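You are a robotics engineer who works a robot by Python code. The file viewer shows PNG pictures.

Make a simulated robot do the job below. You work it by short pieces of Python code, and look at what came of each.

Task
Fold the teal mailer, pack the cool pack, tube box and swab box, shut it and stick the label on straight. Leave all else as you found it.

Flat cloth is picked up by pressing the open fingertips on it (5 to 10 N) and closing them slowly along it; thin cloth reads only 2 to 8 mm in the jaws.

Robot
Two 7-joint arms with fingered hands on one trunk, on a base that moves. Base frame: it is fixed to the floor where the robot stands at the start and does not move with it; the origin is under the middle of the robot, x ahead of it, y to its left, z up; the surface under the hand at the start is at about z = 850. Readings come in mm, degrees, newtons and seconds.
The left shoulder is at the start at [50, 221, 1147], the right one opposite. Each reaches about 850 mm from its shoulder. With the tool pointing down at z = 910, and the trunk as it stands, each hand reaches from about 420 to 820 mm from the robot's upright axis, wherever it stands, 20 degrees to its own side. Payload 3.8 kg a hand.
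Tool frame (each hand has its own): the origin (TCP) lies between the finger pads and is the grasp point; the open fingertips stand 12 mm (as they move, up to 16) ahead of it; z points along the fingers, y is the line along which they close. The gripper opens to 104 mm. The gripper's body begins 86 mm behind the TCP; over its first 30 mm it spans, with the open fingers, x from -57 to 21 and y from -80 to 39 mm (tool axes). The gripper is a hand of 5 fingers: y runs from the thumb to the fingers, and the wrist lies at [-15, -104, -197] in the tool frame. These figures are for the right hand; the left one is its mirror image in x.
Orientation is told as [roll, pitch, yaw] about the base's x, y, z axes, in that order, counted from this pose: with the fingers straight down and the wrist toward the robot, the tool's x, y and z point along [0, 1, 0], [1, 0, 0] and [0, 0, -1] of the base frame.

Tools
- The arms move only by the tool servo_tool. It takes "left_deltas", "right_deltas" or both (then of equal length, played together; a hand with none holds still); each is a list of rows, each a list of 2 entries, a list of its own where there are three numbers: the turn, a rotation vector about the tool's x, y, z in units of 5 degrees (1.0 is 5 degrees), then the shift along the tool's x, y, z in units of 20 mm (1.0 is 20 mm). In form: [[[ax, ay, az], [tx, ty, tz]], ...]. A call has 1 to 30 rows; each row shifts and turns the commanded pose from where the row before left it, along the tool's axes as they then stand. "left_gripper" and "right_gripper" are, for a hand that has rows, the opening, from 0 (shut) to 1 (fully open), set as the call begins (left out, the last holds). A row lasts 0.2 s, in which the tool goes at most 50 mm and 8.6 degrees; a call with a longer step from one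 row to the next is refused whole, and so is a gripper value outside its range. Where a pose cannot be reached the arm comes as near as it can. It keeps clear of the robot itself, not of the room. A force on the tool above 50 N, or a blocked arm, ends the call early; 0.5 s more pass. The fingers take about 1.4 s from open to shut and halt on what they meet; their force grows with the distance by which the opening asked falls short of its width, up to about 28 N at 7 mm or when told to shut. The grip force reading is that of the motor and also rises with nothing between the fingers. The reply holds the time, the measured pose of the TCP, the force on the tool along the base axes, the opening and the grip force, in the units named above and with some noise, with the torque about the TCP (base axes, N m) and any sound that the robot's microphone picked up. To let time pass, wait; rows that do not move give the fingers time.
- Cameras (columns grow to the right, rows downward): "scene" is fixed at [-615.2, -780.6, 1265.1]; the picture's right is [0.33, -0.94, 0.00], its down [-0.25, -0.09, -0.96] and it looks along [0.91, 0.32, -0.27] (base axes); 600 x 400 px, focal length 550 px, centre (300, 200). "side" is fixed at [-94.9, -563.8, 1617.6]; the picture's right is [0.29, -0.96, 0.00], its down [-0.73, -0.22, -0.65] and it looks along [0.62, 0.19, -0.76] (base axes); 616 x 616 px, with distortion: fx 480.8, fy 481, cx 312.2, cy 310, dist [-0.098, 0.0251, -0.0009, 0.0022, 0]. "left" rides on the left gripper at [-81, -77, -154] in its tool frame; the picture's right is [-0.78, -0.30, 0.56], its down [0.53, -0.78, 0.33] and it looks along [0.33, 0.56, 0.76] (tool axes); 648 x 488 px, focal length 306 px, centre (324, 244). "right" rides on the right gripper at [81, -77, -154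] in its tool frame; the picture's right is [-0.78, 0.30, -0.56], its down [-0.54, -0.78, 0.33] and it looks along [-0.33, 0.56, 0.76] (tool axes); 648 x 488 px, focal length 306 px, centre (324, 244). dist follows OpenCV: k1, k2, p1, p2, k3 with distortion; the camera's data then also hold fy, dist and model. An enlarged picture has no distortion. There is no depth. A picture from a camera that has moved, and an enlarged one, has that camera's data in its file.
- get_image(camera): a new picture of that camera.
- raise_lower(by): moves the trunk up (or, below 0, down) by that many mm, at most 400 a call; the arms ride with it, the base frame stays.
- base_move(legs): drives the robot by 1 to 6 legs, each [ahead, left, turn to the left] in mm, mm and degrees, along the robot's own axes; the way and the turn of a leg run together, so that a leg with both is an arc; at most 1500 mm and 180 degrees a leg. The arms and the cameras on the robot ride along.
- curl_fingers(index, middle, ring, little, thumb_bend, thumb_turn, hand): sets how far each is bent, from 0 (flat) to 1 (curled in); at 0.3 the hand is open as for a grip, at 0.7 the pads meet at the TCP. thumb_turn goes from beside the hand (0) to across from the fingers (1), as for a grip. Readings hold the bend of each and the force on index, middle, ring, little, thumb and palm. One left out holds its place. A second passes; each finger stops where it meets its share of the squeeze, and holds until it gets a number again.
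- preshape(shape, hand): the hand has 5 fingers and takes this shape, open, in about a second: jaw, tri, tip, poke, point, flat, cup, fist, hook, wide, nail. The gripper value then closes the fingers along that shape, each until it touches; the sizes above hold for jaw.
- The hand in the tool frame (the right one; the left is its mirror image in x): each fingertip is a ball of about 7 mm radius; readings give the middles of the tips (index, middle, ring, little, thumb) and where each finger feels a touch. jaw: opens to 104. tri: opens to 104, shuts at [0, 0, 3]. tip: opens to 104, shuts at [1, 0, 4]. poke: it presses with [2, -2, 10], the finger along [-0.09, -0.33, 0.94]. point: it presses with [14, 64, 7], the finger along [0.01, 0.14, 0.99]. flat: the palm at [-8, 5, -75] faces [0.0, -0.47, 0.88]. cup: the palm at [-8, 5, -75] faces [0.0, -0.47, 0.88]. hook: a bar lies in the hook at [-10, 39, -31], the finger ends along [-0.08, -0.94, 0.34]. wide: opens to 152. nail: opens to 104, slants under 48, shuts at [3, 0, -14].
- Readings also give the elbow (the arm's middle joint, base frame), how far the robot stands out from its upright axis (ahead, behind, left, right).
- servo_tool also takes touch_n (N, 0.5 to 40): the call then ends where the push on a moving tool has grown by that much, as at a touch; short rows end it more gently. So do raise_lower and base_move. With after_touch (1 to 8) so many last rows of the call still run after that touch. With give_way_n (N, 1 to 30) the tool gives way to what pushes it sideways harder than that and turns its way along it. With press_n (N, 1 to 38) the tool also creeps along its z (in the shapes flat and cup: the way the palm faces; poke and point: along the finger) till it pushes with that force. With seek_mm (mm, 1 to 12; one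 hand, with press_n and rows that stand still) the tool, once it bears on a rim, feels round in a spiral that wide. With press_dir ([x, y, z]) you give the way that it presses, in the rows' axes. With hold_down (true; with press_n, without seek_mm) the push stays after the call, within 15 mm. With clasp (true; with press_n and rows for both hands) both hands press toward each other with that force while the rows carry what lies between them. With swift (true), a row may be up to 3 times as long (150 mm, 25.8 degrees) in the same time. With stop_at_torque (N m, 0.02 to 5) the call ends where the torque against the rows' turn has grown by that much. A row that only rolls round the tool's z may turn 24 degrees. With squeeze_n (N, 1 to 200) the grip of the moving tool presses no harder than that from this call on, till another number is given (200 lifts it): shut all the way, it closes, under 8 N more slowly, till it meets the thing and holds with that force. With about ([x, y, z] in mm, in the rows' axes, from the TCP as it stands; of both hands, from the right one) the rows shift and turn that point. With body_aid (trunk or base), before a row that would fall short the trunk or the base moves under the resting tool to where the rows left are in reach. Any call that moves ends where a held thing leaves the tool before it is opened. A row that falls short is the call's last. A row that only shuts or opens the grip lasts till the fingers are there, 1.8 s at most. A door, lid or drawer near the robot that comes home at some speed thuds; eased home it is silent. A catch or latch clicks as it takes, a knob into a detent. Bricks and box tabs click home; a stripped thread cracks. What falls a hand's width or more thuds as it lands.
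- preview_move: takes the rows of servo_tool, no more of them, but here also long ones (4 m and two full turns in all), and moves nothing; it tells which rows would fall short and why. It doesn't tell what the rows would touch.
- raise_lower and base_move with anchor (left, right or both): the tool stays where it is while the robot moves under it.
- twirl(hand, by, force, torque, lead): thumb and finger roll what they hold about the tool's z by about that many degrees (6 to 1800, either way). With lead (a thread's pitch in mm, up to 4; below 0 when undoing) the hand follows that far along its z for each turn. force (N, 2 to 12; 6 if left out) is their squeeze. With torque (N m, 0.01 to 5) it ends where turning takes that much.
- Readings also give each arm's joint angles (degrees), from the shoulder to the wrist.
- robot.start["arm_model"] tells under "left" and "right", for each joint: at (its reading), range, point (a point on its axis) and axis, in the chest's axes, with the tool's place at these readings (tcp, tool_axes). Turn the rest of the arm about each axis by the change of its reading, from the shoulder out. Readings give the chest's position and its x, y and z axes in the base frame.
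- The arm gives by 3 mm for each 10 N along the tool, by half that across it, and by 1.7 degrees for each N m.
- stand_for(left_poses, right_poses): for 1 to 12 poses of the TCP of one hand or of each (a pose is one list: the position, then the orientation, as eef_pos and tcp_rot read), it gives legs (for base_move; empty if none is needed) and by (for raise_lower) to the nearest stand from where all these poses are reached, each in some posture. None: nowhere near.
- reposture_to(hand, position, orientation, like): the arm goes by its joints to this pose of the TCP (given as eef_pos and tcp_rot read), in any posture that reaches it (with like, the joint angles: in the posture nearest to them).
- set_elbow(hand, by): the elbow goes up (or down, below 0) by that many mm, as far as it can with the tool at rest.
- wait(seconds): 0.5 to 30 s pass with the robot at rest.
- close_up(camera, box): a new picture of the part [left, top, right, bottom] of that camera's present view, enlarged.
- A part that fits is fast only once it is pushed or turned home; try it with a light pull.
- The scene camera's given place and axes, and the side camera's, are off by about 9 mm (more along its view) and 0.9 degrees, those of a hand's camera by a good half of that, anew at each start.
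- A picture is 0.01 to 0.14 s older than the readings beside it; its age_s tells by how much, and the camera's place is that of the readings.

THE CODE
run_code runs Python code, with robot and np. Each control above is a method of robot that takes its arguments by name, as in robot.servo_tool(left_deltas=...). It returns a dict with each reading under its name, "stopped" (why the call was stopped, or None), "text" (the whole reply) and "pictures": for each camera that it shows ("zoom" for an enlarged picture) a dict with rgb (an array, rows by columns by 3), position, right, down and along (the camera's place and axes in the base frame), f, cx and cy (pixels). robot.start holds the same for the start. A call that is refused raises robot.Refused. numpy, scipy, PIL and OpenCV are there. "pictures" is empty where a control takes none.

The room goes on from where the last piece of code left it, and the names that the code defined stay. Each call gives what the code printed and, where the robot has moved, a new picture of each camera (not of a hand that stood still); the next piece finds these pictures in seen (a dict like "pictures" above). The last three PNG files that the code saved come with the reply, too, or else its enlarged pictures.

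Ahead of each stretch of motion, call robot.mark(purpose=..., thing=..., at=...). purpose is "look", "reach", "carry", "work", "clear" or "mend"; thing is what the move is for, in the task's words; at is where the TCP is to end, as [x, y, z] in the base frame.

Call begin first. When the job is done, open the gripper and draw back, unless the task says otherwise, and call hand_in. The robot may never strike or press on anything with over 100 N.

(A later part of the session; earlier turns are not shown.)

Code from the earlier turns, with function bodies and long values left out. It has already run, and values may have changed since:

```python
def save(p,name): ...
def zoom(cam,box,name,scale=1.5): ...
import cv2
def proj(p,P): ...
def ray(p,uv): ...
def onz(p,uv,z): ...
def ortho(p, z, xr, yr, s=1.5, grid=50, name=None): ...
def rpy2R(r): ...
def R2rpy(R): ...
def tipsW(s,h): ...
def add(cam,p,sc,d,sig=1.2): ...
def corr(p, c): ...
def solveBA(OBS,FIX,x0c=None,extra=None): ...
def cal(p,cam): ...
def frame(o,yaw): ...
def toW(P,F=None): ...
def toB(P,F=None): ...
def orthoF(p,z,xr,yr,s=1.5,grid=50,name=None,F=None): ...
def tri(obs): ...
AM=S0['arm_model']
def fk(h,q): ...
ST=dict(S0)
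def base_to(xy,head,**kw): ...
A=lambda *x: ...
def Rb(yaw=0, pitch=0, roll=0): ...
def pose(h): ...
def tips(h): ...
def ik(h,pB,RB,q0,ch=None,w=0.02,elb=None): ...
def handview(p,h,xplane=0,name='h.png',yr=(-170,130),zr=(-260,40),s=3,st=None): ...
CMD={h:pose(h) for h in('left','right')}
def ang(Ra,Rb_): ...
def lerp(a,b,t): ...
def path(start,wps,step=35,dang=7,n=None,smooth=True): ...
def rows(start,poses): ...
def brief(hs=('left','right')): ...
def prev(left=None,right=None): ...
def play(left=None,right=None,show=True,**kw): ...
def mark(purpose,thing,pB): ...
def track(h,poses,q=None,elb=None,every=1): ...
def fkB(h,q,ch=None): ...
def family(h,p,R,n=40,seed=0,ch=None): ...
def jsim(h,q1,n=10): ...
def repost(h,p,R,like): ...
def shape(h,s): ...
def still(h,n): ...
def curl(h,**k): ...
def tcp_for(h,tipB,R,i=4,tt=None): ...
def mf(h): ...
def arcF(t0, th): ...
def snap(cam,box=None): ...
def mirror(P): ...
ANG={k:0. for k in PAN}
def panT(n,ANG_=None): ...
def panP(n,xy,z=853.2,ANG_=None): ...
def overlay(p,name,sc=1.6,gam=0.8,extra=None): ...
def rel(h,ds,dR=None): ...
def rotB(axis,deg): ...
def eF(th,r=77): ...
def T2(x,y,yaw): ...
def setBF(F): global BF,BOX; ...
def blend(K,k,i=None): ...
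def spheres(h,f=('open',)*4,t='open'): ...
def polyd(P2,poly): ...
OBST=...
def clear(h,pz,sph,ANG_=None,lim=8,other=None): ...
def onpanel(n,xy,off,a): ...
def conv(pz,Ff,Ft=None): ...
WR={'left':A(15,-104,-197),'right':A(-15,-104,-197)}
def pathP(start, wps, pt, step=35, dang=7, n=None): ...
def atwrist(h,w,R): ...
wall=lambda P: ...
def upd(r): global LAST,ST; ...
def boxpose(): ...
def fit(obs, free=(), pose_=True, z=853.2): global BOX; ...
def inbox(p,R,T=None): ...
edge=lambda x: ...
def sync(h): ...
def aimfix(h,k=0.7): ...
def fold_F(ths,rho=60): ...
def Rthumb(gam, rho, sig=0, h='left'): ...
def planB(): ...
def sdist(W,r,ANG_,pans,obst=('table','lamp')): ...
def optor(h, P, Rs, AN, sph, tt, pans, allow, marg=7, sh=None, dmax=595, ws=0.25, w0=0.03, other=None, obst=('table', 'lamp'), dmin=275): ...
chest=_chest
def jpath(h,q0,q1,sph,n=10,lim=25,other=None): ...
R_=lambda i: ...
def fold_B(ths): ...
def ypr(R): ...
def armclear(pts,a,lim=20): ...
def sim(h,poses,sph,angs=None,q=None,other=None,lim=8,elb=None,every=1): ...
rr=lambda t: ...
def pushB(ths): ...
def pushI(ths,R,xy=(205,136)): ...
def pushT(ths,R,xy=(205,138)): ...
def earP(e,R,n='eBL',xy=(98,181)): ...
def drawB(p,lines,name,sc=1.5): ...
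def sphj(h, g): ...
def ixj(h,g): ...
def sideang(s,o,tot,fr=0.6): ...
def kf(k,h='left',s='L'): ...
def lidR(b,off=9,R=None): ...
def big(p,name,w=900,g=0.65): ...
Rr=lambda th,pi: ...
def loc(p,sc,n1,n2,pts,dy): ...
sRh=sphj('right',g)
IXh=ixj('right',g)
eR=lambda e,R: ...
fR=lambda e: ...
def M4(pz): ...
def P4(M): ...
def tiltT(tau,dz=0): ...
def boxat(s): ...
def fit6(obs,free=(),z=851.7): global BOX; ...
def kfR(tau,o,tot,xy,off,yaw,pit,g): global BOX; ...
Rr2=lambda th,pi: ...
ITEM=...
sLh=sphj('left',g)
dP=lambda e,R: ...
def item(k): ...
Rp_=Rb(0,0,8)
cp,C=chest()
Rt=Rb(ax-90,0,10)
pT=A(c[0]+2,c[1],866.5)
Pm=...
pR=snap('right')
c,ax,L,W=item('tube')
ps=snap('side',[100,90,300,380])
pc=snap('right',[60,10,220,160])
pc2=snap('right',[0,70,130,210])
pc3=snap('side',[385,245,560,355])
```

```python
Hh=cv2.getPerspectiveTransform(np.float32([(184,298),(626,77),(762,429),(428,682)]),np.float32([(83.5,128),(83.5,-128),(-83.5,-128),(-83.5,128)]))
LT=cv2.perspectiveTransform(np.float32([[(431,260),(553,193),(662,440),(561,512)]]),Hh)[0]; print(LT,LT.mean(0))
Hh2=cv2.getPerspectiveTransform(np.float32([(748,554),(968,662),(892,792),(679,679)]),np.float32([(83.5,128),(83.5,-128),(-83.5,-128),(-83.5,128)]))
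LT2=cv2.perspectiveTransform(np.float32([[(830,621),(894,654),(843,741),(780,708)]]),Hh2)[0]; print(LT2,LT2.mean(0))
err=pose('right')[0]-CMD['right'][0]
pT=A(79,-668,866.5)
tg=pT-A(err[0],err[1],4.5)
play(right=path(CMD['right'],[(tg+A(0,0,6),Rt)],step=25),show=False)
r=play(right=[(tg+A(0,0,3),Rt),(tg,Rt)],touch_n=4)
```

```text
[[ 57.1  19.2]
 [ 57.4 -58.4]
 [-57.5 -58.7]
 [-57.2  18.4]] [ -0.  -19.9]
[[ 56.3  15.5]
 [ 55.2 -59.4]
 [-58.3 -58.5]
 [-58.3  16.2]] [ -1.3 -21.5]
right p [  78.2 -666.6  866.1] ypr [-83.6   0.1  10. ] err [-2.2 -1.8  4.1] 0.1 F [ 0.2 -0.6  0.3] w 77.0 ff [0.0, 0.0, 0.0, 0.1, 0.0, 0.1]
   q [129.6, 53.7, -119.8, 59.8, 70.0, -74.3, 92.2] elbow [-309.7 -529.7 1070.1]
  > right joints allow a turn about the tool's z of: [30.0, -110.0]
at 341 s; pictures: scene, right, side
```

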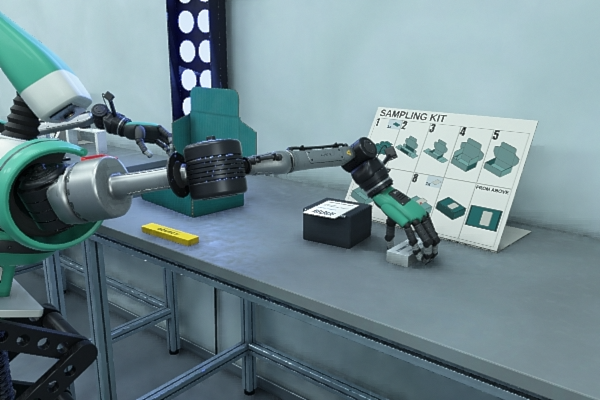

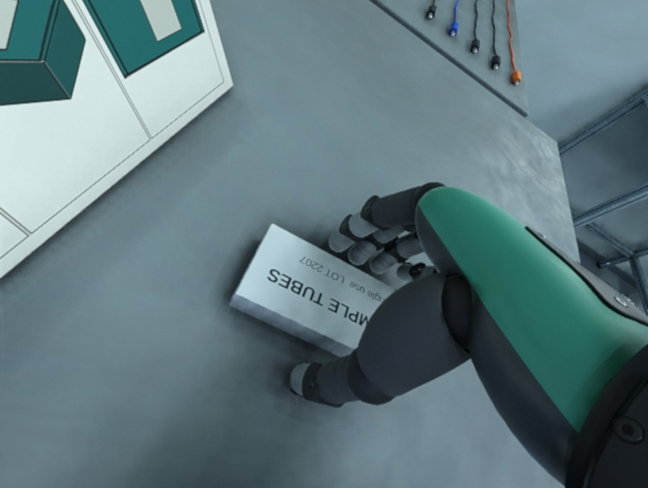

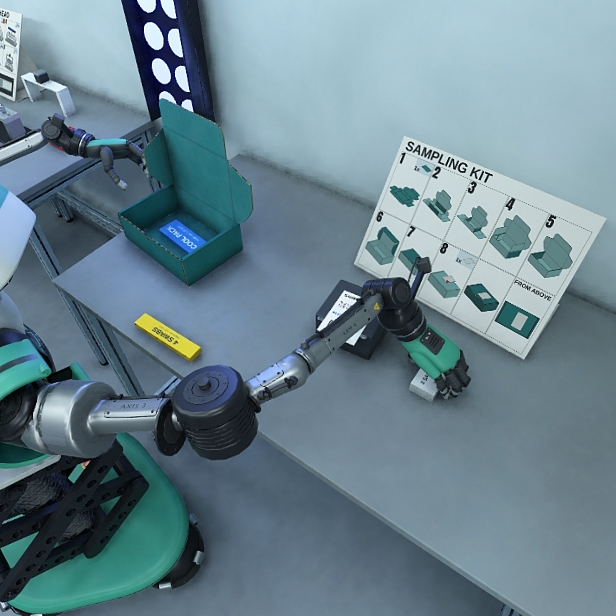

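```python
for uv in[(397,421),(345,453),(491,486),(437,527)]: print(toB(onz(ps,np.array(uv)/1.5,870.5)))
play(right=still('right',4),right_gripper=0.0,squeeze_n=14)
pG=CMD['right'][0].copy()
Rq=Rb(0,0,10)
Pb=path(CMD['right'],[(pG+A(-2,0,45),Rt),(pG+A(-14,20,100),Rt),(A(25,-520,990),Rb(-72,0,11)),(A(-15,-260,995),Rb(-36,0,11)),(A(-8,-70,985),Rb(-6,0,10)),(A(4,-2,955),Rq)],step=45,dang=8)
print(len(Pb))
def tubeS(L=112,W=49,H=24,R=Rt,pz=None,c=None):
    g=np.array([(a,b,z) for a in np.linspace(-L/2,L/2,9) for b in(-W/2,W/2) for z in(0,H)])
    return g
g=tubeS(); cc,ax,_,_=item('tube'); Wp=g@rotB((0,0,1),ax).T+A(cc[0],cc[1]-1,850)
p0,R0_=pose('right'); loc=(Wp-p0)@R0_
s=sphj('right',0.45); sT=(np.r_[s[0],['box']*len(loc)],np.r_[s[1],loc],np.r_[s[2],np.ones(len(loc))])
OBST.pop('tube',None)
q=sim('right',Pb,sT,lim=25,other=(sLh,pose('left')))
```

```text
[ 34.9  65.6 870.5]
[-17.5  64.2 870.5]
[ 33.  -53.7 870.5]
[-24.5 -59.3 870.5]
right p [  78.3 -666.6  866. ] ypr [-83.6   0.1  10. ] err [-2.1 -1.8  4. ] 0.1 F [-0.6  0.2  0.4] w 41.0 ff [8.0, 3.6, 2.1, 0.0, 13.6, 0.1]
   q [129.6, 53.6, -119.8, 59.8, 70.0, -74.3, 92.2] elbow [-309.7 -529.7 1070.1]
  > left_mean force: [0.08, -0.15, 0.01]
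  > right_mean force: [-0.08, 0.03, -0.07]
  > right_touch: [[5.4, 21.0, 3.5], [-11.2, 19.1, 2.9], [-27.1, 18.4, 0.0], -, [1.1, -28.1, 2.6]]
  > right joints allow a turn about the tool's z of: [30.0, -110.0]
18
0 [  79. -665.  905.] q [ 133   52 -119   57   71  -78   89] e0 el [-308 -526 1083]  
1 [  70. -651.  944.] q [ 137   53 -118   60   71  -83   88] e0 el [-316 -527 1097]  
2 [  59. -623.  967.] q [ 141   55 -117   68   70  -87   90] e0 el [-330 -533 1106]  
3 [  46. -584.  976.] q [ 145   58 -117   78   70  -90   92] e0 el [-345 -542 1108]  
4 [  33. -544.  985.] q [ 147   59 -116   87   71  -92   95] e0 el [-355 -546 1111]  
5 [  22. -503.  990.] q [ 149   60 -114   94   72  -94   96] e0 el [-360 -548 1113]  
6 [  16. -461.  991.] q [ 149   60 -113   99   74  -93   97] e0 el [-360 -546 1116]  
7 [   9. -419.  992.] q [ 149   58 -112  104   75  -93   97] e0 el [-356 -542 1121]  
8 [   3. -377.  993.] q [ 149   56 -110  107   77  -92   98] e0 el [-350 -536 1127]  
9 [  -3. -335.  994.] q [ 149   54 -109  110   79  -90   98] e0 el [-341 -528 1134]  
10 [ -10. -293.  994.] q [ 149   50 -107  111   81  -89   98] e0 el [-331 -516 1141]  
11 [ -15. -250.  994.] q [ 148   46 -105  112   83  -87   97] e0 el [-318 -502 1149]  
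12 [ -13. -208.  992.] q [ 146   41 -103  111   83  -84   95] e0 el [-302 -484 1155]  
13 [ -12. -165.  990.] q [ 145   36 -102  108   84  -81   93] e0 el [-286 -463 1159]  
14 [ -10. -123.  988.] q [ 143   31 -100  105   85  -78   90] e0 el [-270 -439 1161]  
15 [ -8. -80. 986.] q [141  26 -99 101  85 -75  86] e0 el [-255 -414 1160]  
16 [ -3. -41. 972.] q [139  20 -99  97  84 -72  84] e0 el [-240 -386 1156]  
17 [  4.  -2. 955.] q [137  13 -99  92  83 -69  83] e0 el [-227 -355 1147]
at 344 s; pictures: scene, right, side
```

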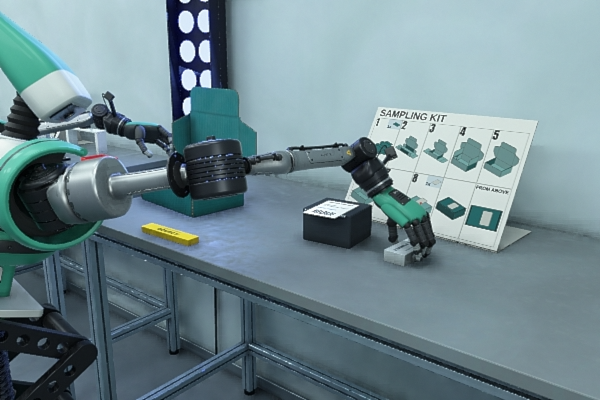

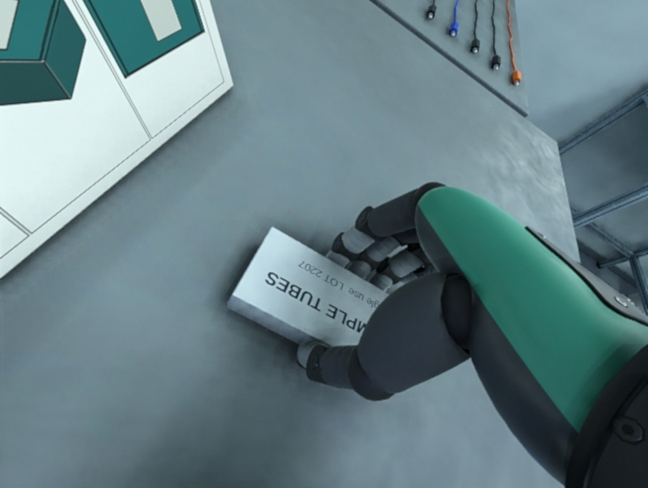

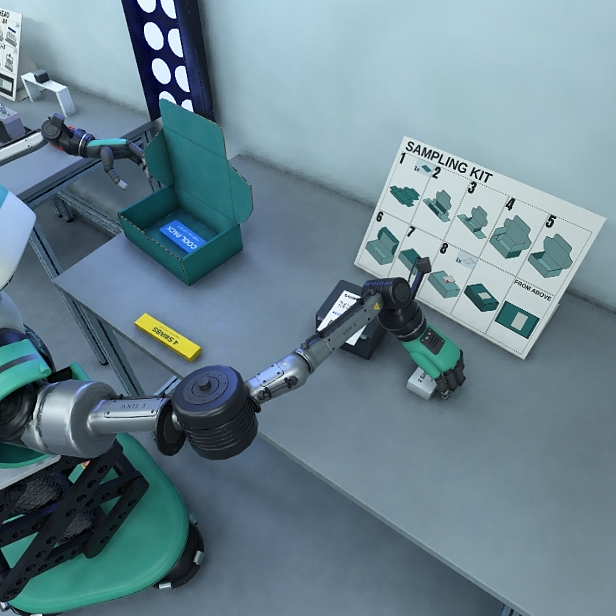

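```python
Rq=Rb(3,0,10)
Pb=path(CMD['right'],[(pG+A(-2,0,45),Rt),(pG+A(-14,20,100),Rt),(A(25,-520,990),Rb(-72,0,11)),(A(-15,-260,995),Rb(-36,0,11)),(A(-6,-70,982),Rb(-5,0,10)),(A(6,-6,950),Rq),(A(9,-2,905),Rq)],step=42,dang=8)
mark('carry','tube box',(11,-2,886))
r=play(right=Pb)
pR=snap('right'); overlay(pR,'a.png',1.5)
pL=snap('left',[300,200,600,430]); overlay(pL,'b.png',1.5)
```

```text
right p [ 12.3  -1.9 907.2] ypr [ 2.7  0.1 10. ] err [3.3 0.1 2.2] 0.3 F [ 0.7 -0.8 -0.6] w 39.1 ff [7.5, 4.3, 1.6, 0.1, 13.4, 0.0]
   q [133.7, 13.6, -103.2, 93.4, 79.7, -63.5, 83.1] elbow [-221.9 -357.3 1130.8]
  > right_touch: [[6.5, 20.0, 3.8], [-10.2, 18.9, 3.2], [-27.3, 18.8, 0.1], -, [0.2, -28.5, 3.1]]
  > right joints allow a turn about the tool's z of: [90.0, -130.0]
at 348 s; pictures: scene, right, side, a.png, b.png
```

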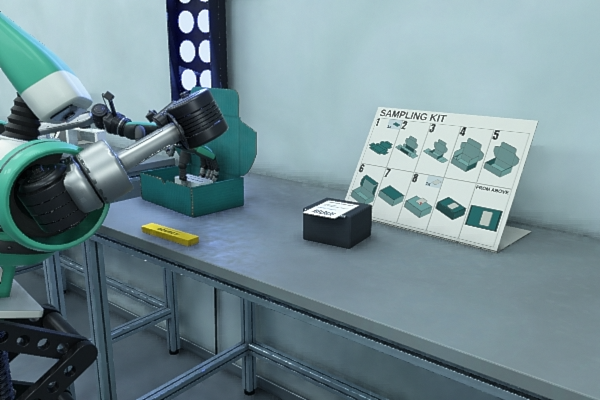

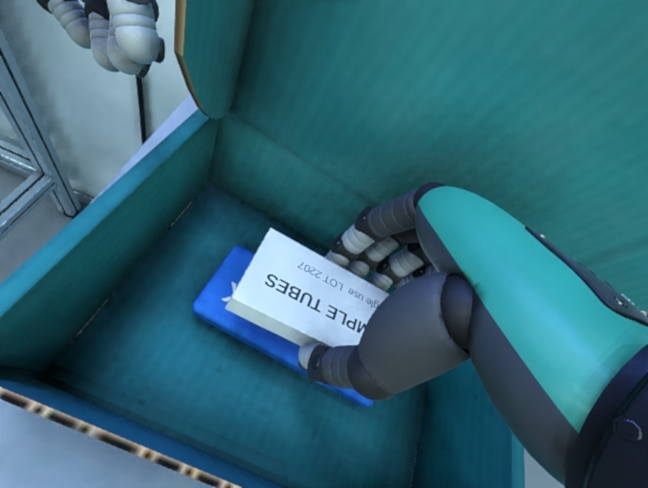

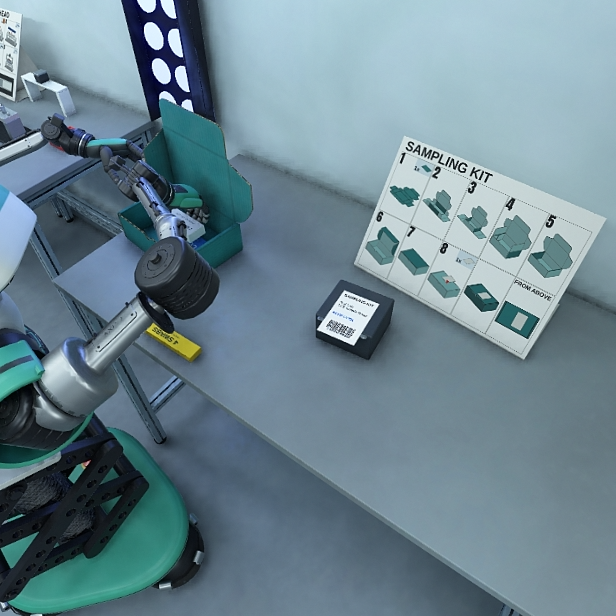

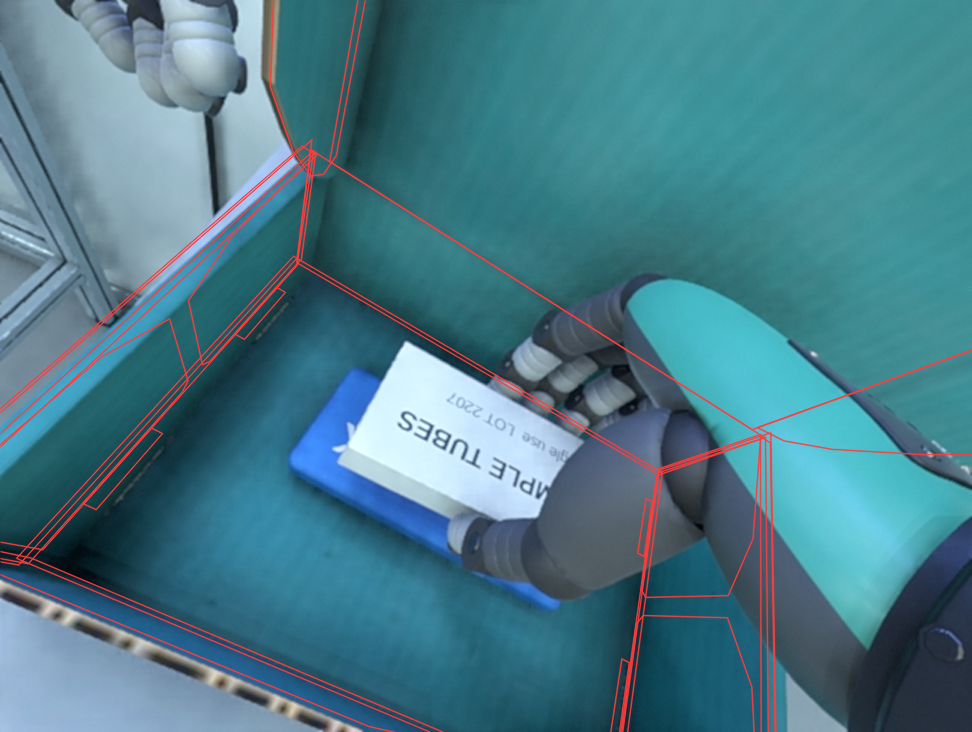

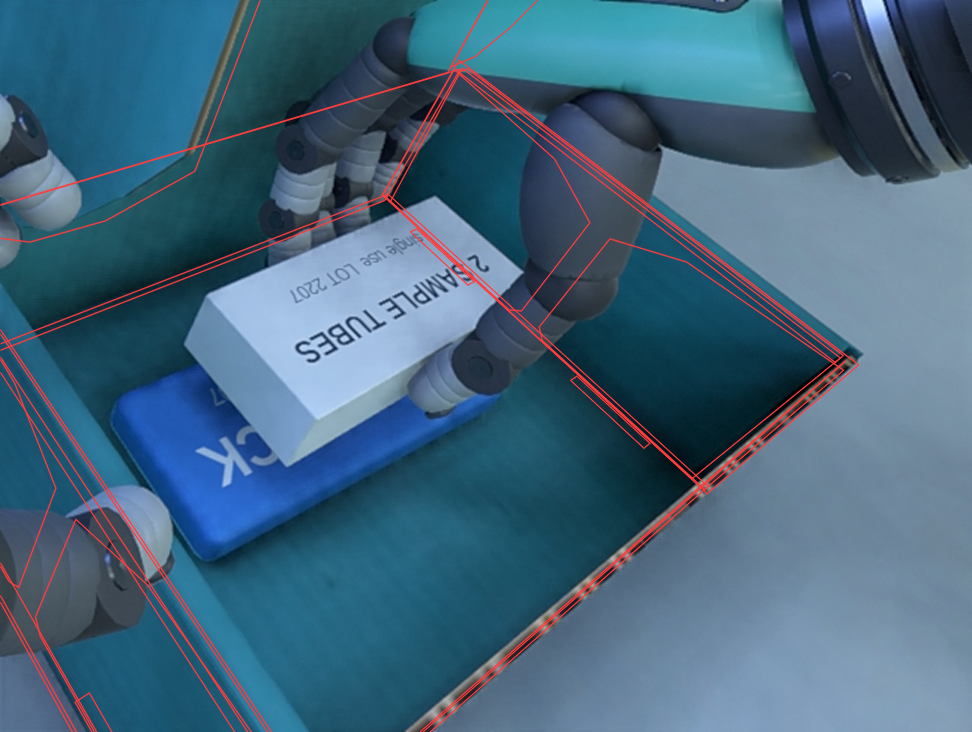

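```python
for nm,a,b in[('tube BL top',(405,342),(208,294)),('tube FL top',(349,443),(316,418)),('tube FL bot',(338,463),(287,466)),('cool BL',(356,368),(116,399)),('cool FL',(289,455),(207,543))]:
    P,e=tri([(pR,np.array(a)/1.5),(pL,np.array(b)/1.5)]); print(nm,toB(P),np.round(e,1))
print('tube BR',toB(onz(pL,A(436,196)/1.5,915)))
cs,axs,Ls,Ws=item('swab'); print(cs,axs,Ls,Ws)
qL=np.array(ST['left_joint angles'])
for yaw in(axs-90,):
  for pit in(0,10,-10):
    for roll in(0,-10,-20):
        R=Rb(yaw,pit,roll); p=A(cs[0],cs[1],864)
        w=p+R@WR['left']; q,e,pts=ik('left',p,R,qL); print(pit,roll,'wrist',w.round(),'d',np.linalg.norm(w-pts[1]).round(),'q',q.round(),'e',round(e,1),'el',pts[3].round())
print(AM['left']['range'])
```

```text
tube BL top [ 31.9  51.5 917.3] [3.1 4.1]
tube FL top [-14.3  50.4 917.1] [2.8 3.6]
tube FL bot [-14.8  50.2 893.6] [3.  4.1]
cool BL [ 37.8  65.7 865.4] [2.6 4. ]
cool FL [-13.9  69.3 866. ] [1.7 2.5]
tube BR [ 37. -64. 915.]
[-206.5 -213.4  866. ] 97.40296478679787 159.99032001968123 31.46684763366043
0 0 wrist [-312. -212. 1061.] d 384.0 q [ 128.   -1.  -91.  115.   77. -102.  125.] e 0.0 el [-182.   87. 1108.]
0 -10 wrist [-316. -178. 1055.] d 350.0 q [ 119.    4.  -87.  123.   66. -104.  130.] e 0.0 el [-167.  115. 1067.]
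0 -20 wrist [-320. -146. 1044.] d 318.0 q [ 108.    9.  -83.  130.   53. -105.  131.] e 0.1 el [-160.  140. 1013.]
10 0 wrist [-344. -216. 1040.] d 375.0 q [ 126.   -6.  -92.  117.   69. -110.  129.] e 0.0 el [-183.   65. 1097.]
10 -10 wrist [-347. -182. 1034.] d 341.0 q [ 116.   -0.  -89.  125.   56. -113.  131.] e 0.0 el [-167.   92. 1051.]
10 -20 wrist [-350. -150. 1023.] d 309.0 q [ 104.    5.  -86.  132.   41. -114.  130.] e 0.1 el [-161.  119.  994.]
-10 0 wrist [-276. -207. 1076.] d 396.0 q [128.   2. -91. 112.  85. -96. 120.] e 0.0 el [-180.  106. 1111.]
-10 -10 wrist [-281. -174. 1071.] d 364.0 q [120.   8. -87. 120.  75. -96. 126.] e 0.0 el [-167.  135. 1075.]
-10 -20 wrist [-288. -142. 1059.] d 331.0 q [110.  13. -82. 127.  64. -97. 130.] e 0.0 el [-161.  160. 1026.]
[[-66.0, 170.0], [-23.0, 147.0], [-147.0, 147.0], [2.0, 144.0], [-164.0, 164.0], [-115.0, 115.0], [-172.0, 172.0]]
at 348 s; pictures: none, as the robot has not moved
```

```python
Rq=Rb(-1,0,10)
play(right=path(CMD['right'],[(A(7.5,0,888),Rq)],step=18),show=False)
r=play(right=path(CMD['right'],[(A(7.5,0,879),Rq)],step=3),touch_n=2.5)
```

```text
STOPPED: stopped in row 3 (right hand): the force on the tool changed by as much as was asked; the commanded pose now lies on the row's line, as far along as the tool got
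right p [  8.7  -0.6 883. ] ypr [-1.1 -0.  10. ] err [0. 0. 0.] 0.0 F [ 0.5 -0.4  0.4] w 40.0 ff [8.0, 4.1, 2.1, 0.1, 14.0, 0.0]
   q [132.3, 12.1, -104.9, 94.3, 76.2, -64.3, 89.7] elbow [-214.1 -351.2 1123.2]
  > right_touch: [[6.5, 19.3, 4.2], [-10.8, 20.3, 2.6], [-27.2, 17.7, -0.4], -, [1.1, -28.3, 2.6]]
  > right joints allow a turn about the tool's z of: [90.0, -140.0]
  > stopped in row 3 (right hand): the force on the tool changed by as much as was asked; the commanded pose now lies on the row's line, as far along as the tool got
at 350 s; pictures: scene, right, side
```

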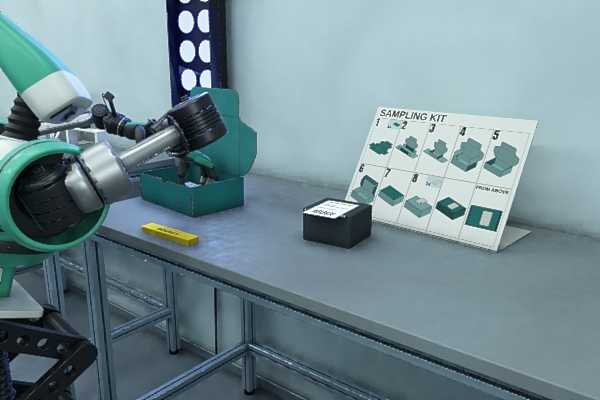

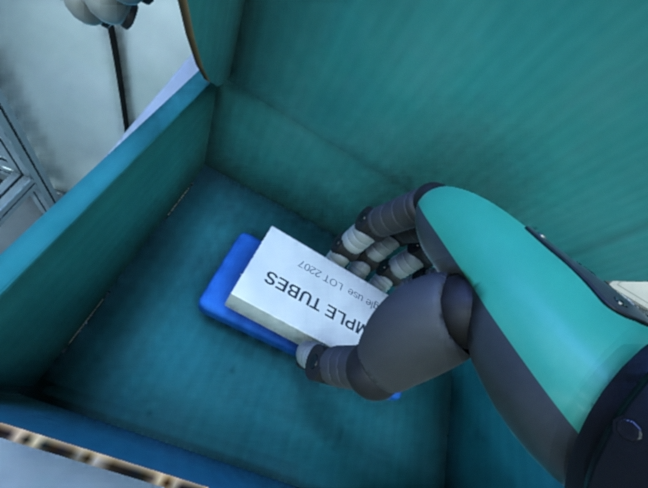

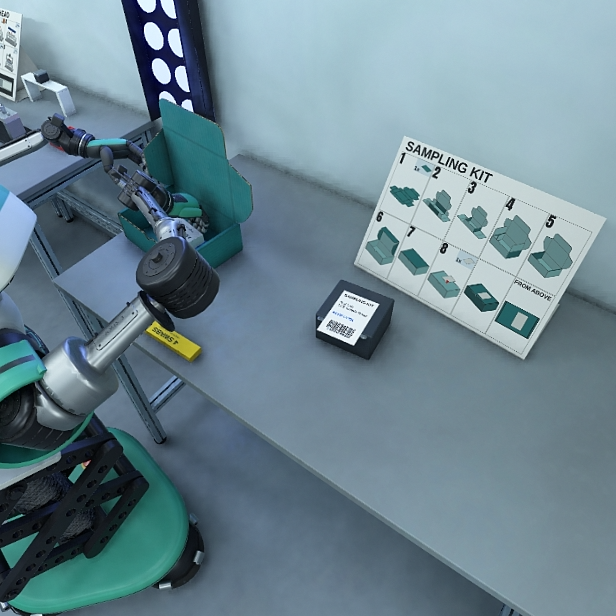

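```python
dPR=lambda e,R: tcp_for('right',onpanel('dR',(217,-168),9,{'dR':e}),R,tt=IXh)
Rd0=Rb(15,7,52); Rd1=Rb(18,10,52)
w0=dPR(0,Rd0); print(w0[0],IXh)
wait=(w0[0]+A(6,-45,8),Rd0)
PR=path(CMD['right'],[(A(5,0,955),Rq),(A(-2,-70,985),Rb(3,2,22)),(A(5,-190,995),Rb(10,5,42)),(A(30,-232,1000),Rb(13,6,49)),wait],step=42,dang=8)
print(len(PR))
qR=sim('right',PR,sphj('right',0.62),lim=20,other=(sLh,pose('left')))
Rs=Rb(axs-90,0,-6); pS=A(cs[0],cs[1]+4,863.8)
PL=path(CMD['left'],[(A(-60,150,990),Rb(-10,8,-42)),(A(-150,60,985),Rb(-2,4,-25)),(A(-200,-140,945),Rb(5,0,-9)),(pS+A(0,3,42),Rs)],step=42,dang=8)
print(len(PL))
qL=sim('left',PL+[(pS,Rs)],sphj('left',0.6),lim=20,other=(sRh,wait))
print(prev(right=PR+[PR[-1]]*(5+len(PL)-len(PR)+1),left=[CMD['left']]*5+PL+[(pS,Rs)]))
```

```text
[  61.8 -182.6  980. ] [ 6.  33.   3.5]
9
0 [  7.  -0. 923.] q [ 135   13 -102   93   80  -67   86] e0 el [-221 -352 1138] m1~lid+:19 m2~lid+:20 
1 [  4.  -7. 958.] q [137  15 -99  93  83 -69  83] e0 el [-229 -362 1148]  
2 [  1. -43. 974.] q [137  26 -97 101  83 -64  82] e0 el [-244 -418 1139]  
3 [ -1. -81. 986.] q [135  37 -96 106  85 -58  77] e0 el [-266 -467 1121]  
4 [   1. -120.  989.] q [131  47 -94 109  90 -52  68] e0 el [-291 -507 1095]  
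5 [   3. -160.  992.] q [127  56 -91 109  98 -47  56] e0 el [-317 -537 1070]  
6 [  10. -198.  996.] q [120  62 -87 106 111 -44  40] e0 el [-337 -553 1048]  
7 [  30. -232. 1000.] q [114  62 -82  96 124 -47  24] e0 el [-335 -554 1031]  
8 [  68. -228.  988.] q [109  55 -79  85 130 -48  14] e0 el [-303 -534 1019]  
12
0 [-42. 146. 986.] q [ 82  96 -50 117 130 -45  17] e0 el [-434  433 1031]  
1 [-74. 136. 989.] q [ 82 102 -46 126 122 -46  28] e0 el [-461  432 1046]  
2 [-102.  108.  988.] q [ 81 103 -40 135 111 -49  45] e0 el [-466  431 1051]  
3 [-130.   80.  986.] q [ 82  98 -34 143 100 -58  61] e0 el [-447  432 1044]  
4 [-153.   50.  983.] q [ 91  80 -35 144  92 -79  74] e10 el [-365  421 1014]  
5 [-162.   12.  975.] q [101  65 -45 144  85 -92  85] e13 el [-293  387 1014]  
6 [-171.  -26.  968.] q [109  53 -55 144  80 -98  96] e8 el [-245  347 1031]  
7 [-181.  -63.  960.] q [ 113   42  -61  143   76 -104  106] e0 el [-210  301 1043]  
8 [-190. -101.  953.] q [ 116   30  -67  138   75 -109  113] e0 el [-183  245 1059]  
9 [-200. -139.  945.] q [ 118   19  -71  132   75 -112  117] e0 el [-170  190 1071]  
10 [-203. -173.  926.] q [ 119   11  -76  126   72 -112  121] e0 el [-166  149 1072]  
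11 [-207. -206.  906.] q [ 119    3  -80  119   70 -112  123] e0 el [-168  108 1069]  
12 [-207. -209.  864.] q [ 116    2  -85  121   66 -109  126] e0 el [-165  106 1052] i3~swab:15 m3~table:2 
left hand would fall short: row 10, 11, 12, 13, 17 (row 10: joint 4 at its end (1 is at the shoulder); short by 24.0 mm and 3.0 degrees; another posture of the arm reaches the last pose; with body_aid the robot looks for a place from which the rows are in reach)
left fingertips at the last pose, as now bent (base frame): [[417.0, -119.0, 859.0], [422.0, -103.0, 858.0], [428.0, -88.0, 860.0], [434.0, -72.0, 870.0], [355.0, -93.0, 860.0]]
right fingertips at the last pose, as now bent (base frame): [[652.0, -233.0, 994.0], [652.0, -245.0, 981.0], [650.0, -258.0, 969.0], [654.0, -277.0, 966.0], [596.0, -227.0, 984.0]]
at 350 s; pictures: scene, side
```

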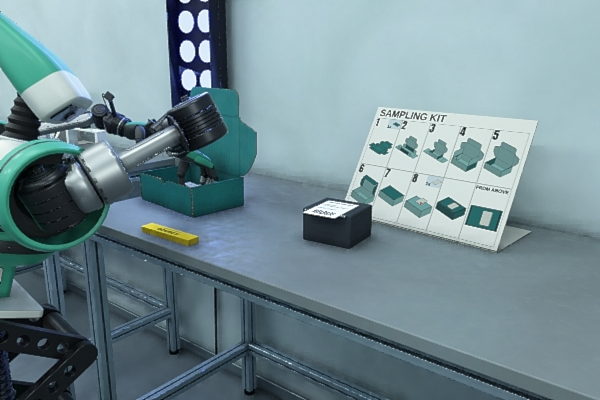

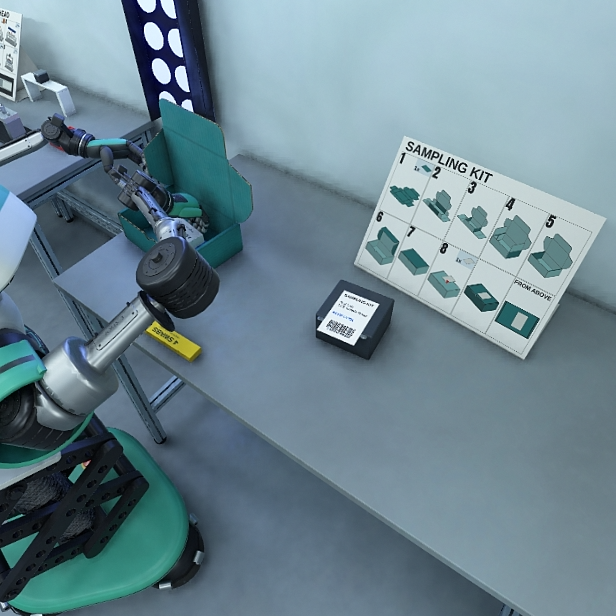

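```python
Rs=Rb(axs-90,-2,-5); pS=A(cs[0],cs[1]+4,864)
PL=path(CMD['left'],[(A(-35,115,995),Rb(-10,6,-42)),(A(-70,10,995),Rb(-3,-2,-22)),(A(-150,-150,965),Rb(4,-6,-7)),(pS+A(3,3,42),Rb(axs-90,-4,-5))],step=42,dang=8)
print(len(PL))
qL=sim('left',PL+[(pS,Rs)],sphj('left',0.6),lim=20,other=(sRh,wait))
print(prev(right=PR+[PR[-1]]*(6+len(PL)-len(PR)+1),left=[CMD['left']]*6+PL+[(pS,Rs)]))
```

```text
11
0 [-26. 123. 990.] q [ 84  89 -50 115 121 -48  26] e0 el [-401  430 1016] i2~dL-:10 i3~dL-:1 m2~dL-:20 m3~dL-:10 
1 [-41.  96. 995.] q [ 89  85 -49 121 106 -56  44] e0 el [-383  426 1014] i1~dL-:11 i2~dL-:11 i3~dL+:15 m1~dL-:9 m2~dL-:6 m3~dL-:7 r2~dL-:13 r3~dL-:12 
2 [-54.  59. 995.] q [ 96  76 -50 125  93 -68  59] e0 el [-340  412 1010] r1~dL+:12 r2~dL+:13 l2~dL-:18 l3~dL-:19 
3 [-66.  22. 995.] q [103  64 -54 126  85 -81  70] e0 el [-289  384 1016]  
4 [-82. -15. 990.] q [108  55 -58 127  81 -89  79] e0 el [-251  353 1027]  
5 [-101.  -52.  983.] q [112  46 -62 127  79 -95  87] e0 el [-221  318 1039]  
6 [-119.  -88.  977.] q [ 115   36  -66  125   77 -101   94] e0 el [-196  275 1054]  
7 [-138. -125.  970.] q [ 118   26  -69  121   78 -105  101] e0 el [-179  227 1069]  
8 [-158. -158.  957.] q [ 120   17  -72  118   77 -108  107] e0 el [-170  183 1077]  
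9 [-181. -182.  931.] q [ 119   11  -76  118   76 -109  114] e0 el [-167  150 1075]  
10 [-204. -206.  906.] q [ 119    4  -79  117   74 -110  121] e0 el [-167  114 1071]  
11 [-207. -209.  864.] q [ 117    3  -85  119   69 -108  125] e0 el [-165  107 1056] i3~swab:15 m3~table:1 
every row is in reach
left fingertips at the last pose, as now bent (base frame): [[417.0, -119.0, 858.0], [422.0, -103.0, 857.0], [428.0, -88.0, 859.0], [434.0, -72.0, 870.0], [355.0, -93.0, 861.0]]
right fingertips at the last pose, as now bent (base frame): [[652.0, -233.0, 994.0], [652.0, -245.0, 981.0], [650.0, -258.0, 969.0], [654.0, -277.0, 966.0], [596.0, -227.0, 984.0]]
at 350 s; pictures: scene, side
```

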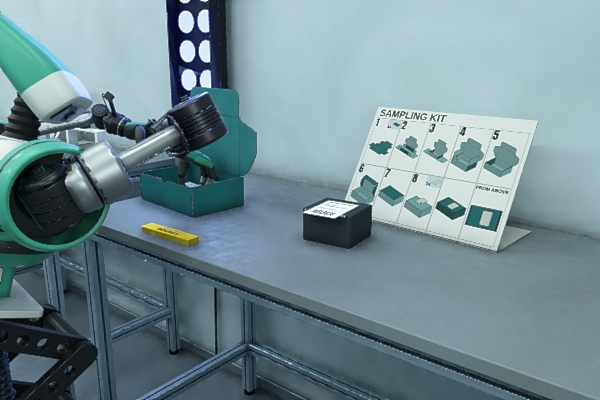

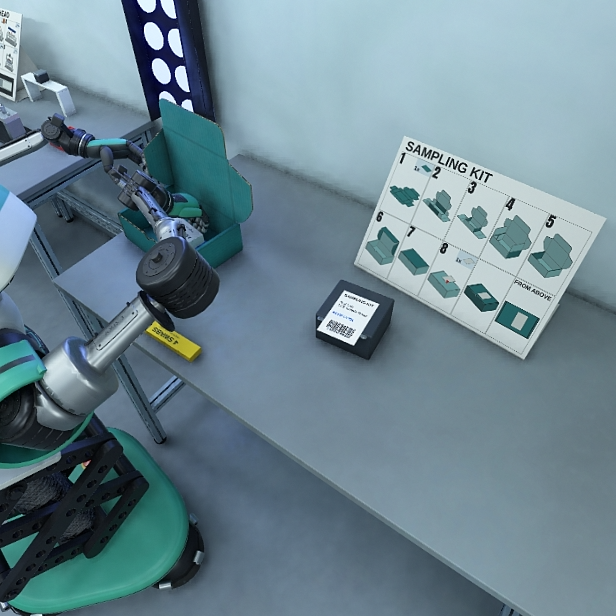

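```python
PL=path(CMD['left'],[(A(-42,146,988),Rb(-12,7,-46)),(A(-62,105,995),Rb(-9,3,-38)),(A(-78,10,995),Rb(-3,-2,-22)),(A(-150,-150,965),Rb(4,-6,-7)),(pS+A(3,3,42),Rb(axs-90,-4,-5))],step=42,dang=8)
qL=sim('left',PL[:5],sphj('left',0.6),lim=20)
t=prev(right=PR+[PR[-1]]*(3+len(PL)-len(PR)),left=[CMD['left']]*3+PL); print(t[:200])
if t.startswith('every'):
    mark('clear','tube box',(5,0,955))
    play(right=still('right',2),right_gripper=0.6,show=False); print(ST['right_grip_width'],ST['right_finger forces'])
    mark('reach','swab box',pS)
    r=play(right=PR,left=[CMD['left']]*3+PL,left_gripper=0.6)
    pL=snap('left'); overlay(pL,'a.png',1.6,extra=[toB(ITEM['swab'])])
    ps=snap('side',[100,90,300,380]); overlay(ps,'b.png',1.5)
    pR=snap('right'); overlay(pR,'c.png',1.5)
```

```text
0 [-44. 143. 989.] q [ 83  94 -50 116 129 -48  20] e0 el [-427  433 1028]  
1 [-60. 109. 994.] q [ 86  90 -46 123 111 -55  40] e0 el [-409  431 1022]  
2 [-68.  68. 995.] q [ 93  79 -46 127  96 -67  57] e0 el [-358  419 1011]  
3 [-75.  27. 995.] q [101  66 -51 128  86 -81  70] e0 el [-298  390 1012]  
4 [-88. -12. 991.] q [107  55 -56 128  81 -90  79] e0 el [-253  355 1023]  
every row is in reach
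left fingertips at the last pose, as now bent (base frame): [[421.0, -118.0, 899.0], [426.0, -101.0, 898.0], [432.0, -86.0, 900.0], [439.0, -71.0, 911.0], [359.0, -92.0, 905.0]]

62.9 [0.0, 0.1, 0.0, 0.1, 0.0, 0.0]
left p [-201.6 -203.1  905.4] ypr [ 7.2 -4.1 -5. ] err [ 1.9  3.3 -0.6] 0.2 F [-0.2  0.   0.8] w 59.9 ff [0.1, 0.0, 0.0, 0.1, 0.1, 0.0]
   q [130.5, 6.2, -87.0, 117.6, 82.2, -98.2, 122.8] elbow [-183.5  120.3 1129.7]
right p [  69.8 -227.5  986.3] ypr [14.7  7.1 51.8] err [ 2.   0.1 -1.7] 0.4 F [-0.3 -0.5  0.3] w 62.9 ff [0.0, 0.0, 0.0, 0.1, 0.0, 0.0]
   q [109.0, 54.8, -80.4, 84.8, 130.9, -47.0, 13.8] elbow [-305.1 -534.1 1024.9]
  > left joints allow a turn about the tool's z of: [270.0, -80.0]
  > right joints allow a turn about the tool's z of: [120.0, -80.0]
at 356 s; pictures: scene, right, left, side, a.png, b.png, c.png
```

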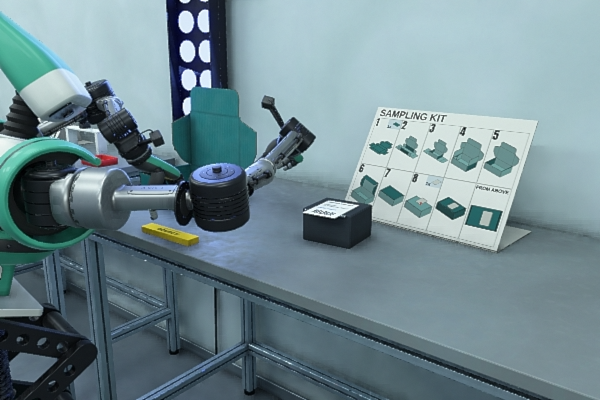

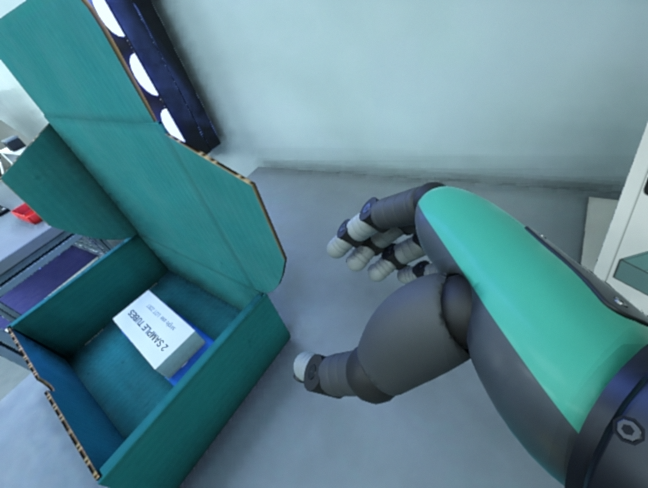

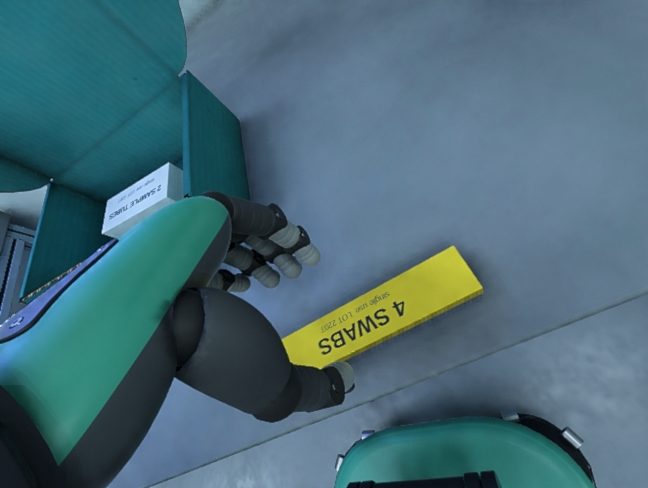

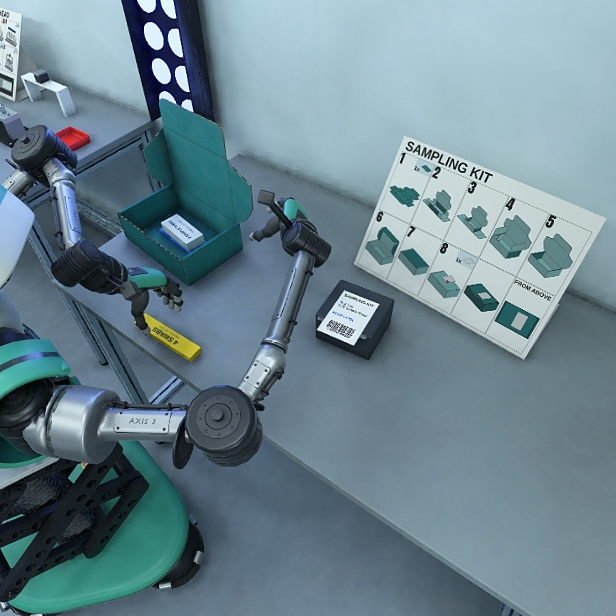

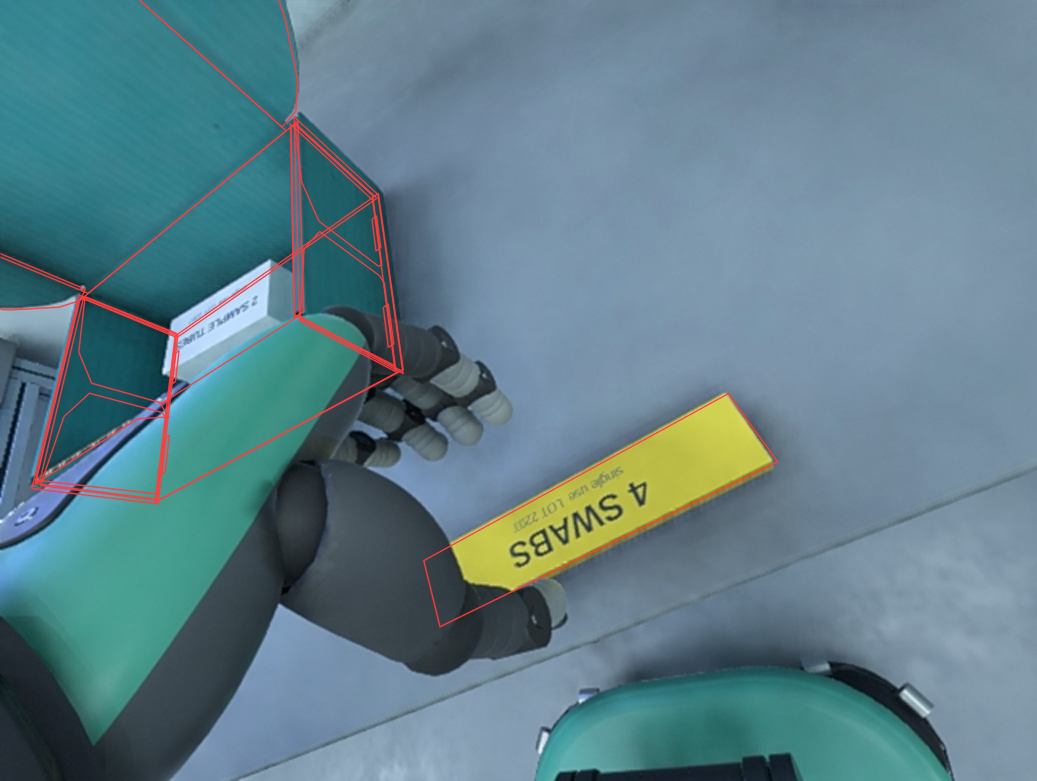

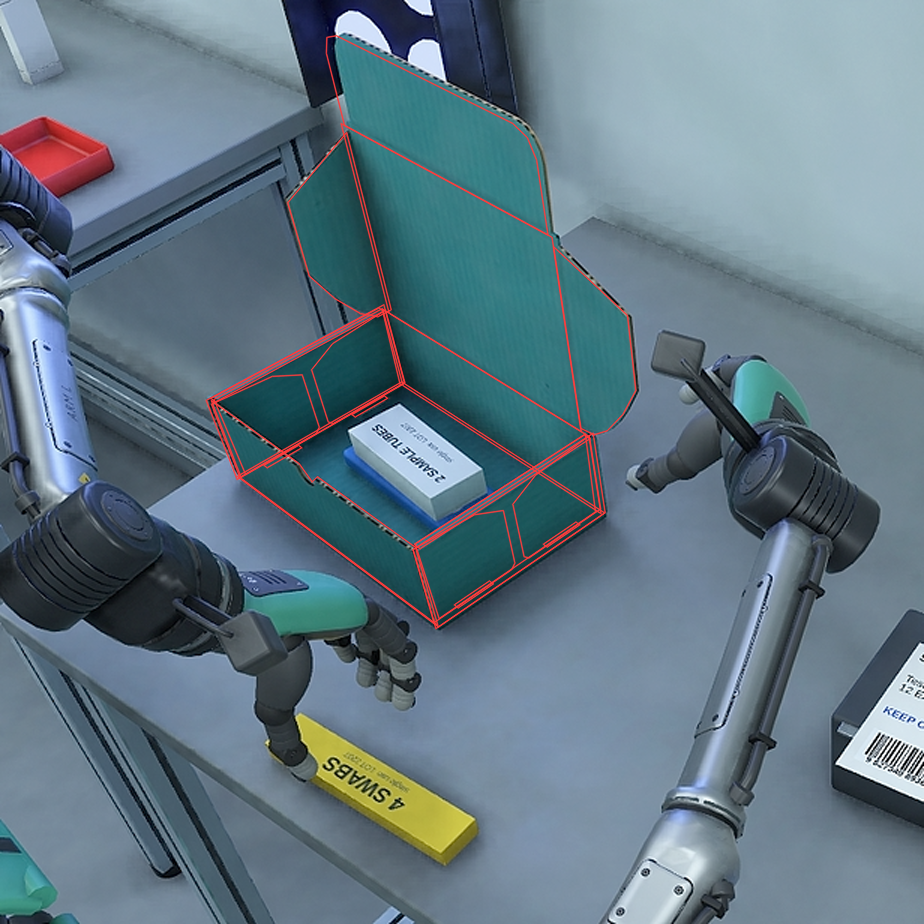

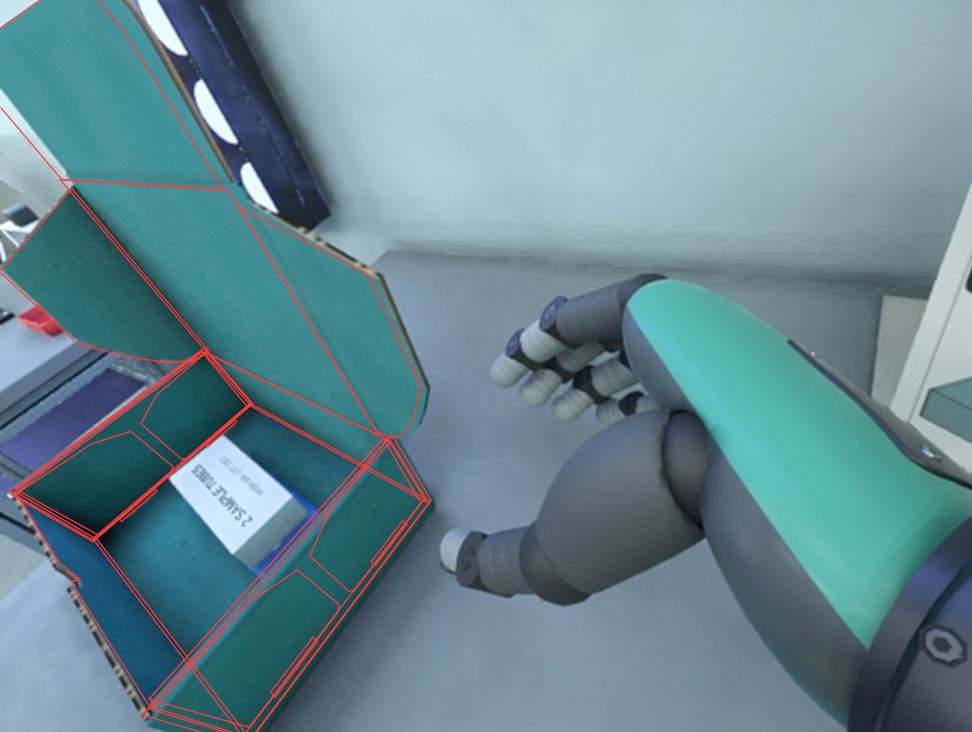

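```python
for uv in[(399,404),(348,433),(484,466),(433,503)]: print(toB(onz(ps,np.array(uv)/1.5,893)))
Es=np.arange(0,141,10)
FD=[dPR(e,lerp((A(0,0,0),Rd0),(A(0,0,0),Rd1),e/140)[1]) for e in Es]
for Lp in[(A(7,3,907),Rb(0,-2,-5))]:
    sL3=sphj('left',0.27)
    q=sim('right',FD,sRh,angs=[{'dR':e} for e in Es],lim=15,other=(sL3,Lp),every=2)
    for e in(100,120,140): print(e,clear('left',Lp,sL3,{**ANG,'dR':e},40,None))
```

```text
[ 34.8  55.  893. ]
[-14.3  55.7 893. ]
[ 30.  -54.9 893. ]
[-22.5 -59.2 893. ]
0 [  62. -183.  980.] q [110  53 -83  90 127 -41  20] e0 el [-295 -526 1026] i1~dR-:13 i2~dR-:2 i3~dR-:0 m2~dR-:14 m3~dR-:7 
2 [  43. -183.  980.] q [110  56 -83  94 127 -40  21] e0 el [-308 -536 1026] i2~dR-:7 i3~dR-:0 m3~dR-:9 
4 [  26. -176.  980.] q [110  58 -84  99 125 -38  23] e0 el [-317 -543 1026] i2~dR-:11 i3~dR-:0 m3~dR-:10 
6 [  12. -165.  980.] q [111  59 -85 103 124 -36  25] e0 el [-322 -545 1028] i2~dR-:13 i3~dR-:0 m3~dR-:11 
8 [   3. -149.  980.] q [112  59 -86 106 121 -34  28] e0 el [-320 -544 1030] i2~dR-:14 i3~dR-:1 m3~dR-:10 
10 [  -0. -130.  979.] q [113  57 -87 106 119 -32  31] e0 el [-313 -539 1033] i2~dR-:13 i3~dR-:1 m3~dR-:8 
12 [   3. -112.  979.] q [113  54 -88 106 117 -31  33] e0 el [-301 -530 1035] i2~dR-:11 i3~dR-:1 m2~dR-:14 m3~dR-:6 r3~dR-:12 
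14 [ 13. -96. 979.] q [113  50 -88 103 117 -30  33] e0 el [-287 -519 1036] m1~lid+:10 m2~lid+:11 r1~lid+:12 r2~lid+:11 r3~lid+:14 l3~lid+:14 i1~dR-:11 i2~dR-:7 i3~dR-:1 m1~dR-:8 m2~dR-:5 m3~dR-:2 r1~dR-:12 r2~dR-:8 r3~dR-:4 l3~dR-:12 
100 i1~B+:33 i2~B+:33 m1~B+:28 m2~B+:29 m3~B+:38 r1~B+:29 r2~B+:30 r3~B+:38 l1~B+:38 l2~B+:38 l3~B+:39 i1~lid+:30 i2~lid+:30 m1~lid+:25 m2~lid+:26 m3~lid+:39 r1~lid+:26 r2~lid+:26 r3~lid+:38 l1~lid+:31 l2~lid+:32 l3~lid+:39 palm~lid+:28 palm~dL+:36 m3~table:44
120 i1~B+:33 i2~B+:33 m1~B+:28 m2~B+:29 m3~B+:38 r1~B+:29 r2~B+:30 r3~B+:38 l1~B+:38 l2~B+:38 l3~B+:39 i1~lid+:30 i2~lid+:30 m1~lid+:25 m2~lid+:26 m3~lid+:39 r1~lid+:26 r2~lid+:26 r3~lid+:38 l1~lid+:31 l2~lid+:32 l3~lid+:39 palm~lid+:28 palm~dL+:36 m3~table:44
140 i1~B+:33 i2~B+:33 m1~B+:28 m2~B+:29 m3~B+:38 r1~B+:29 r2~B+:30 r3~B+:38 l1~B+:38 l2~B+:38 l3~B+:39 i1~lid+:30 i2~lid+:30 m1~lid+:25 m2~lid+:26 m3~lid+:39 r1~lid+:26 r2~lid+:26 r3~lid+:38 l1~lid+:31 l2~lid+:32 l3~lid+:39 palm~lid+:28 palm~dL+:36 m3~table:44
at 356 s; pictures: none, as the robot has not moved
```

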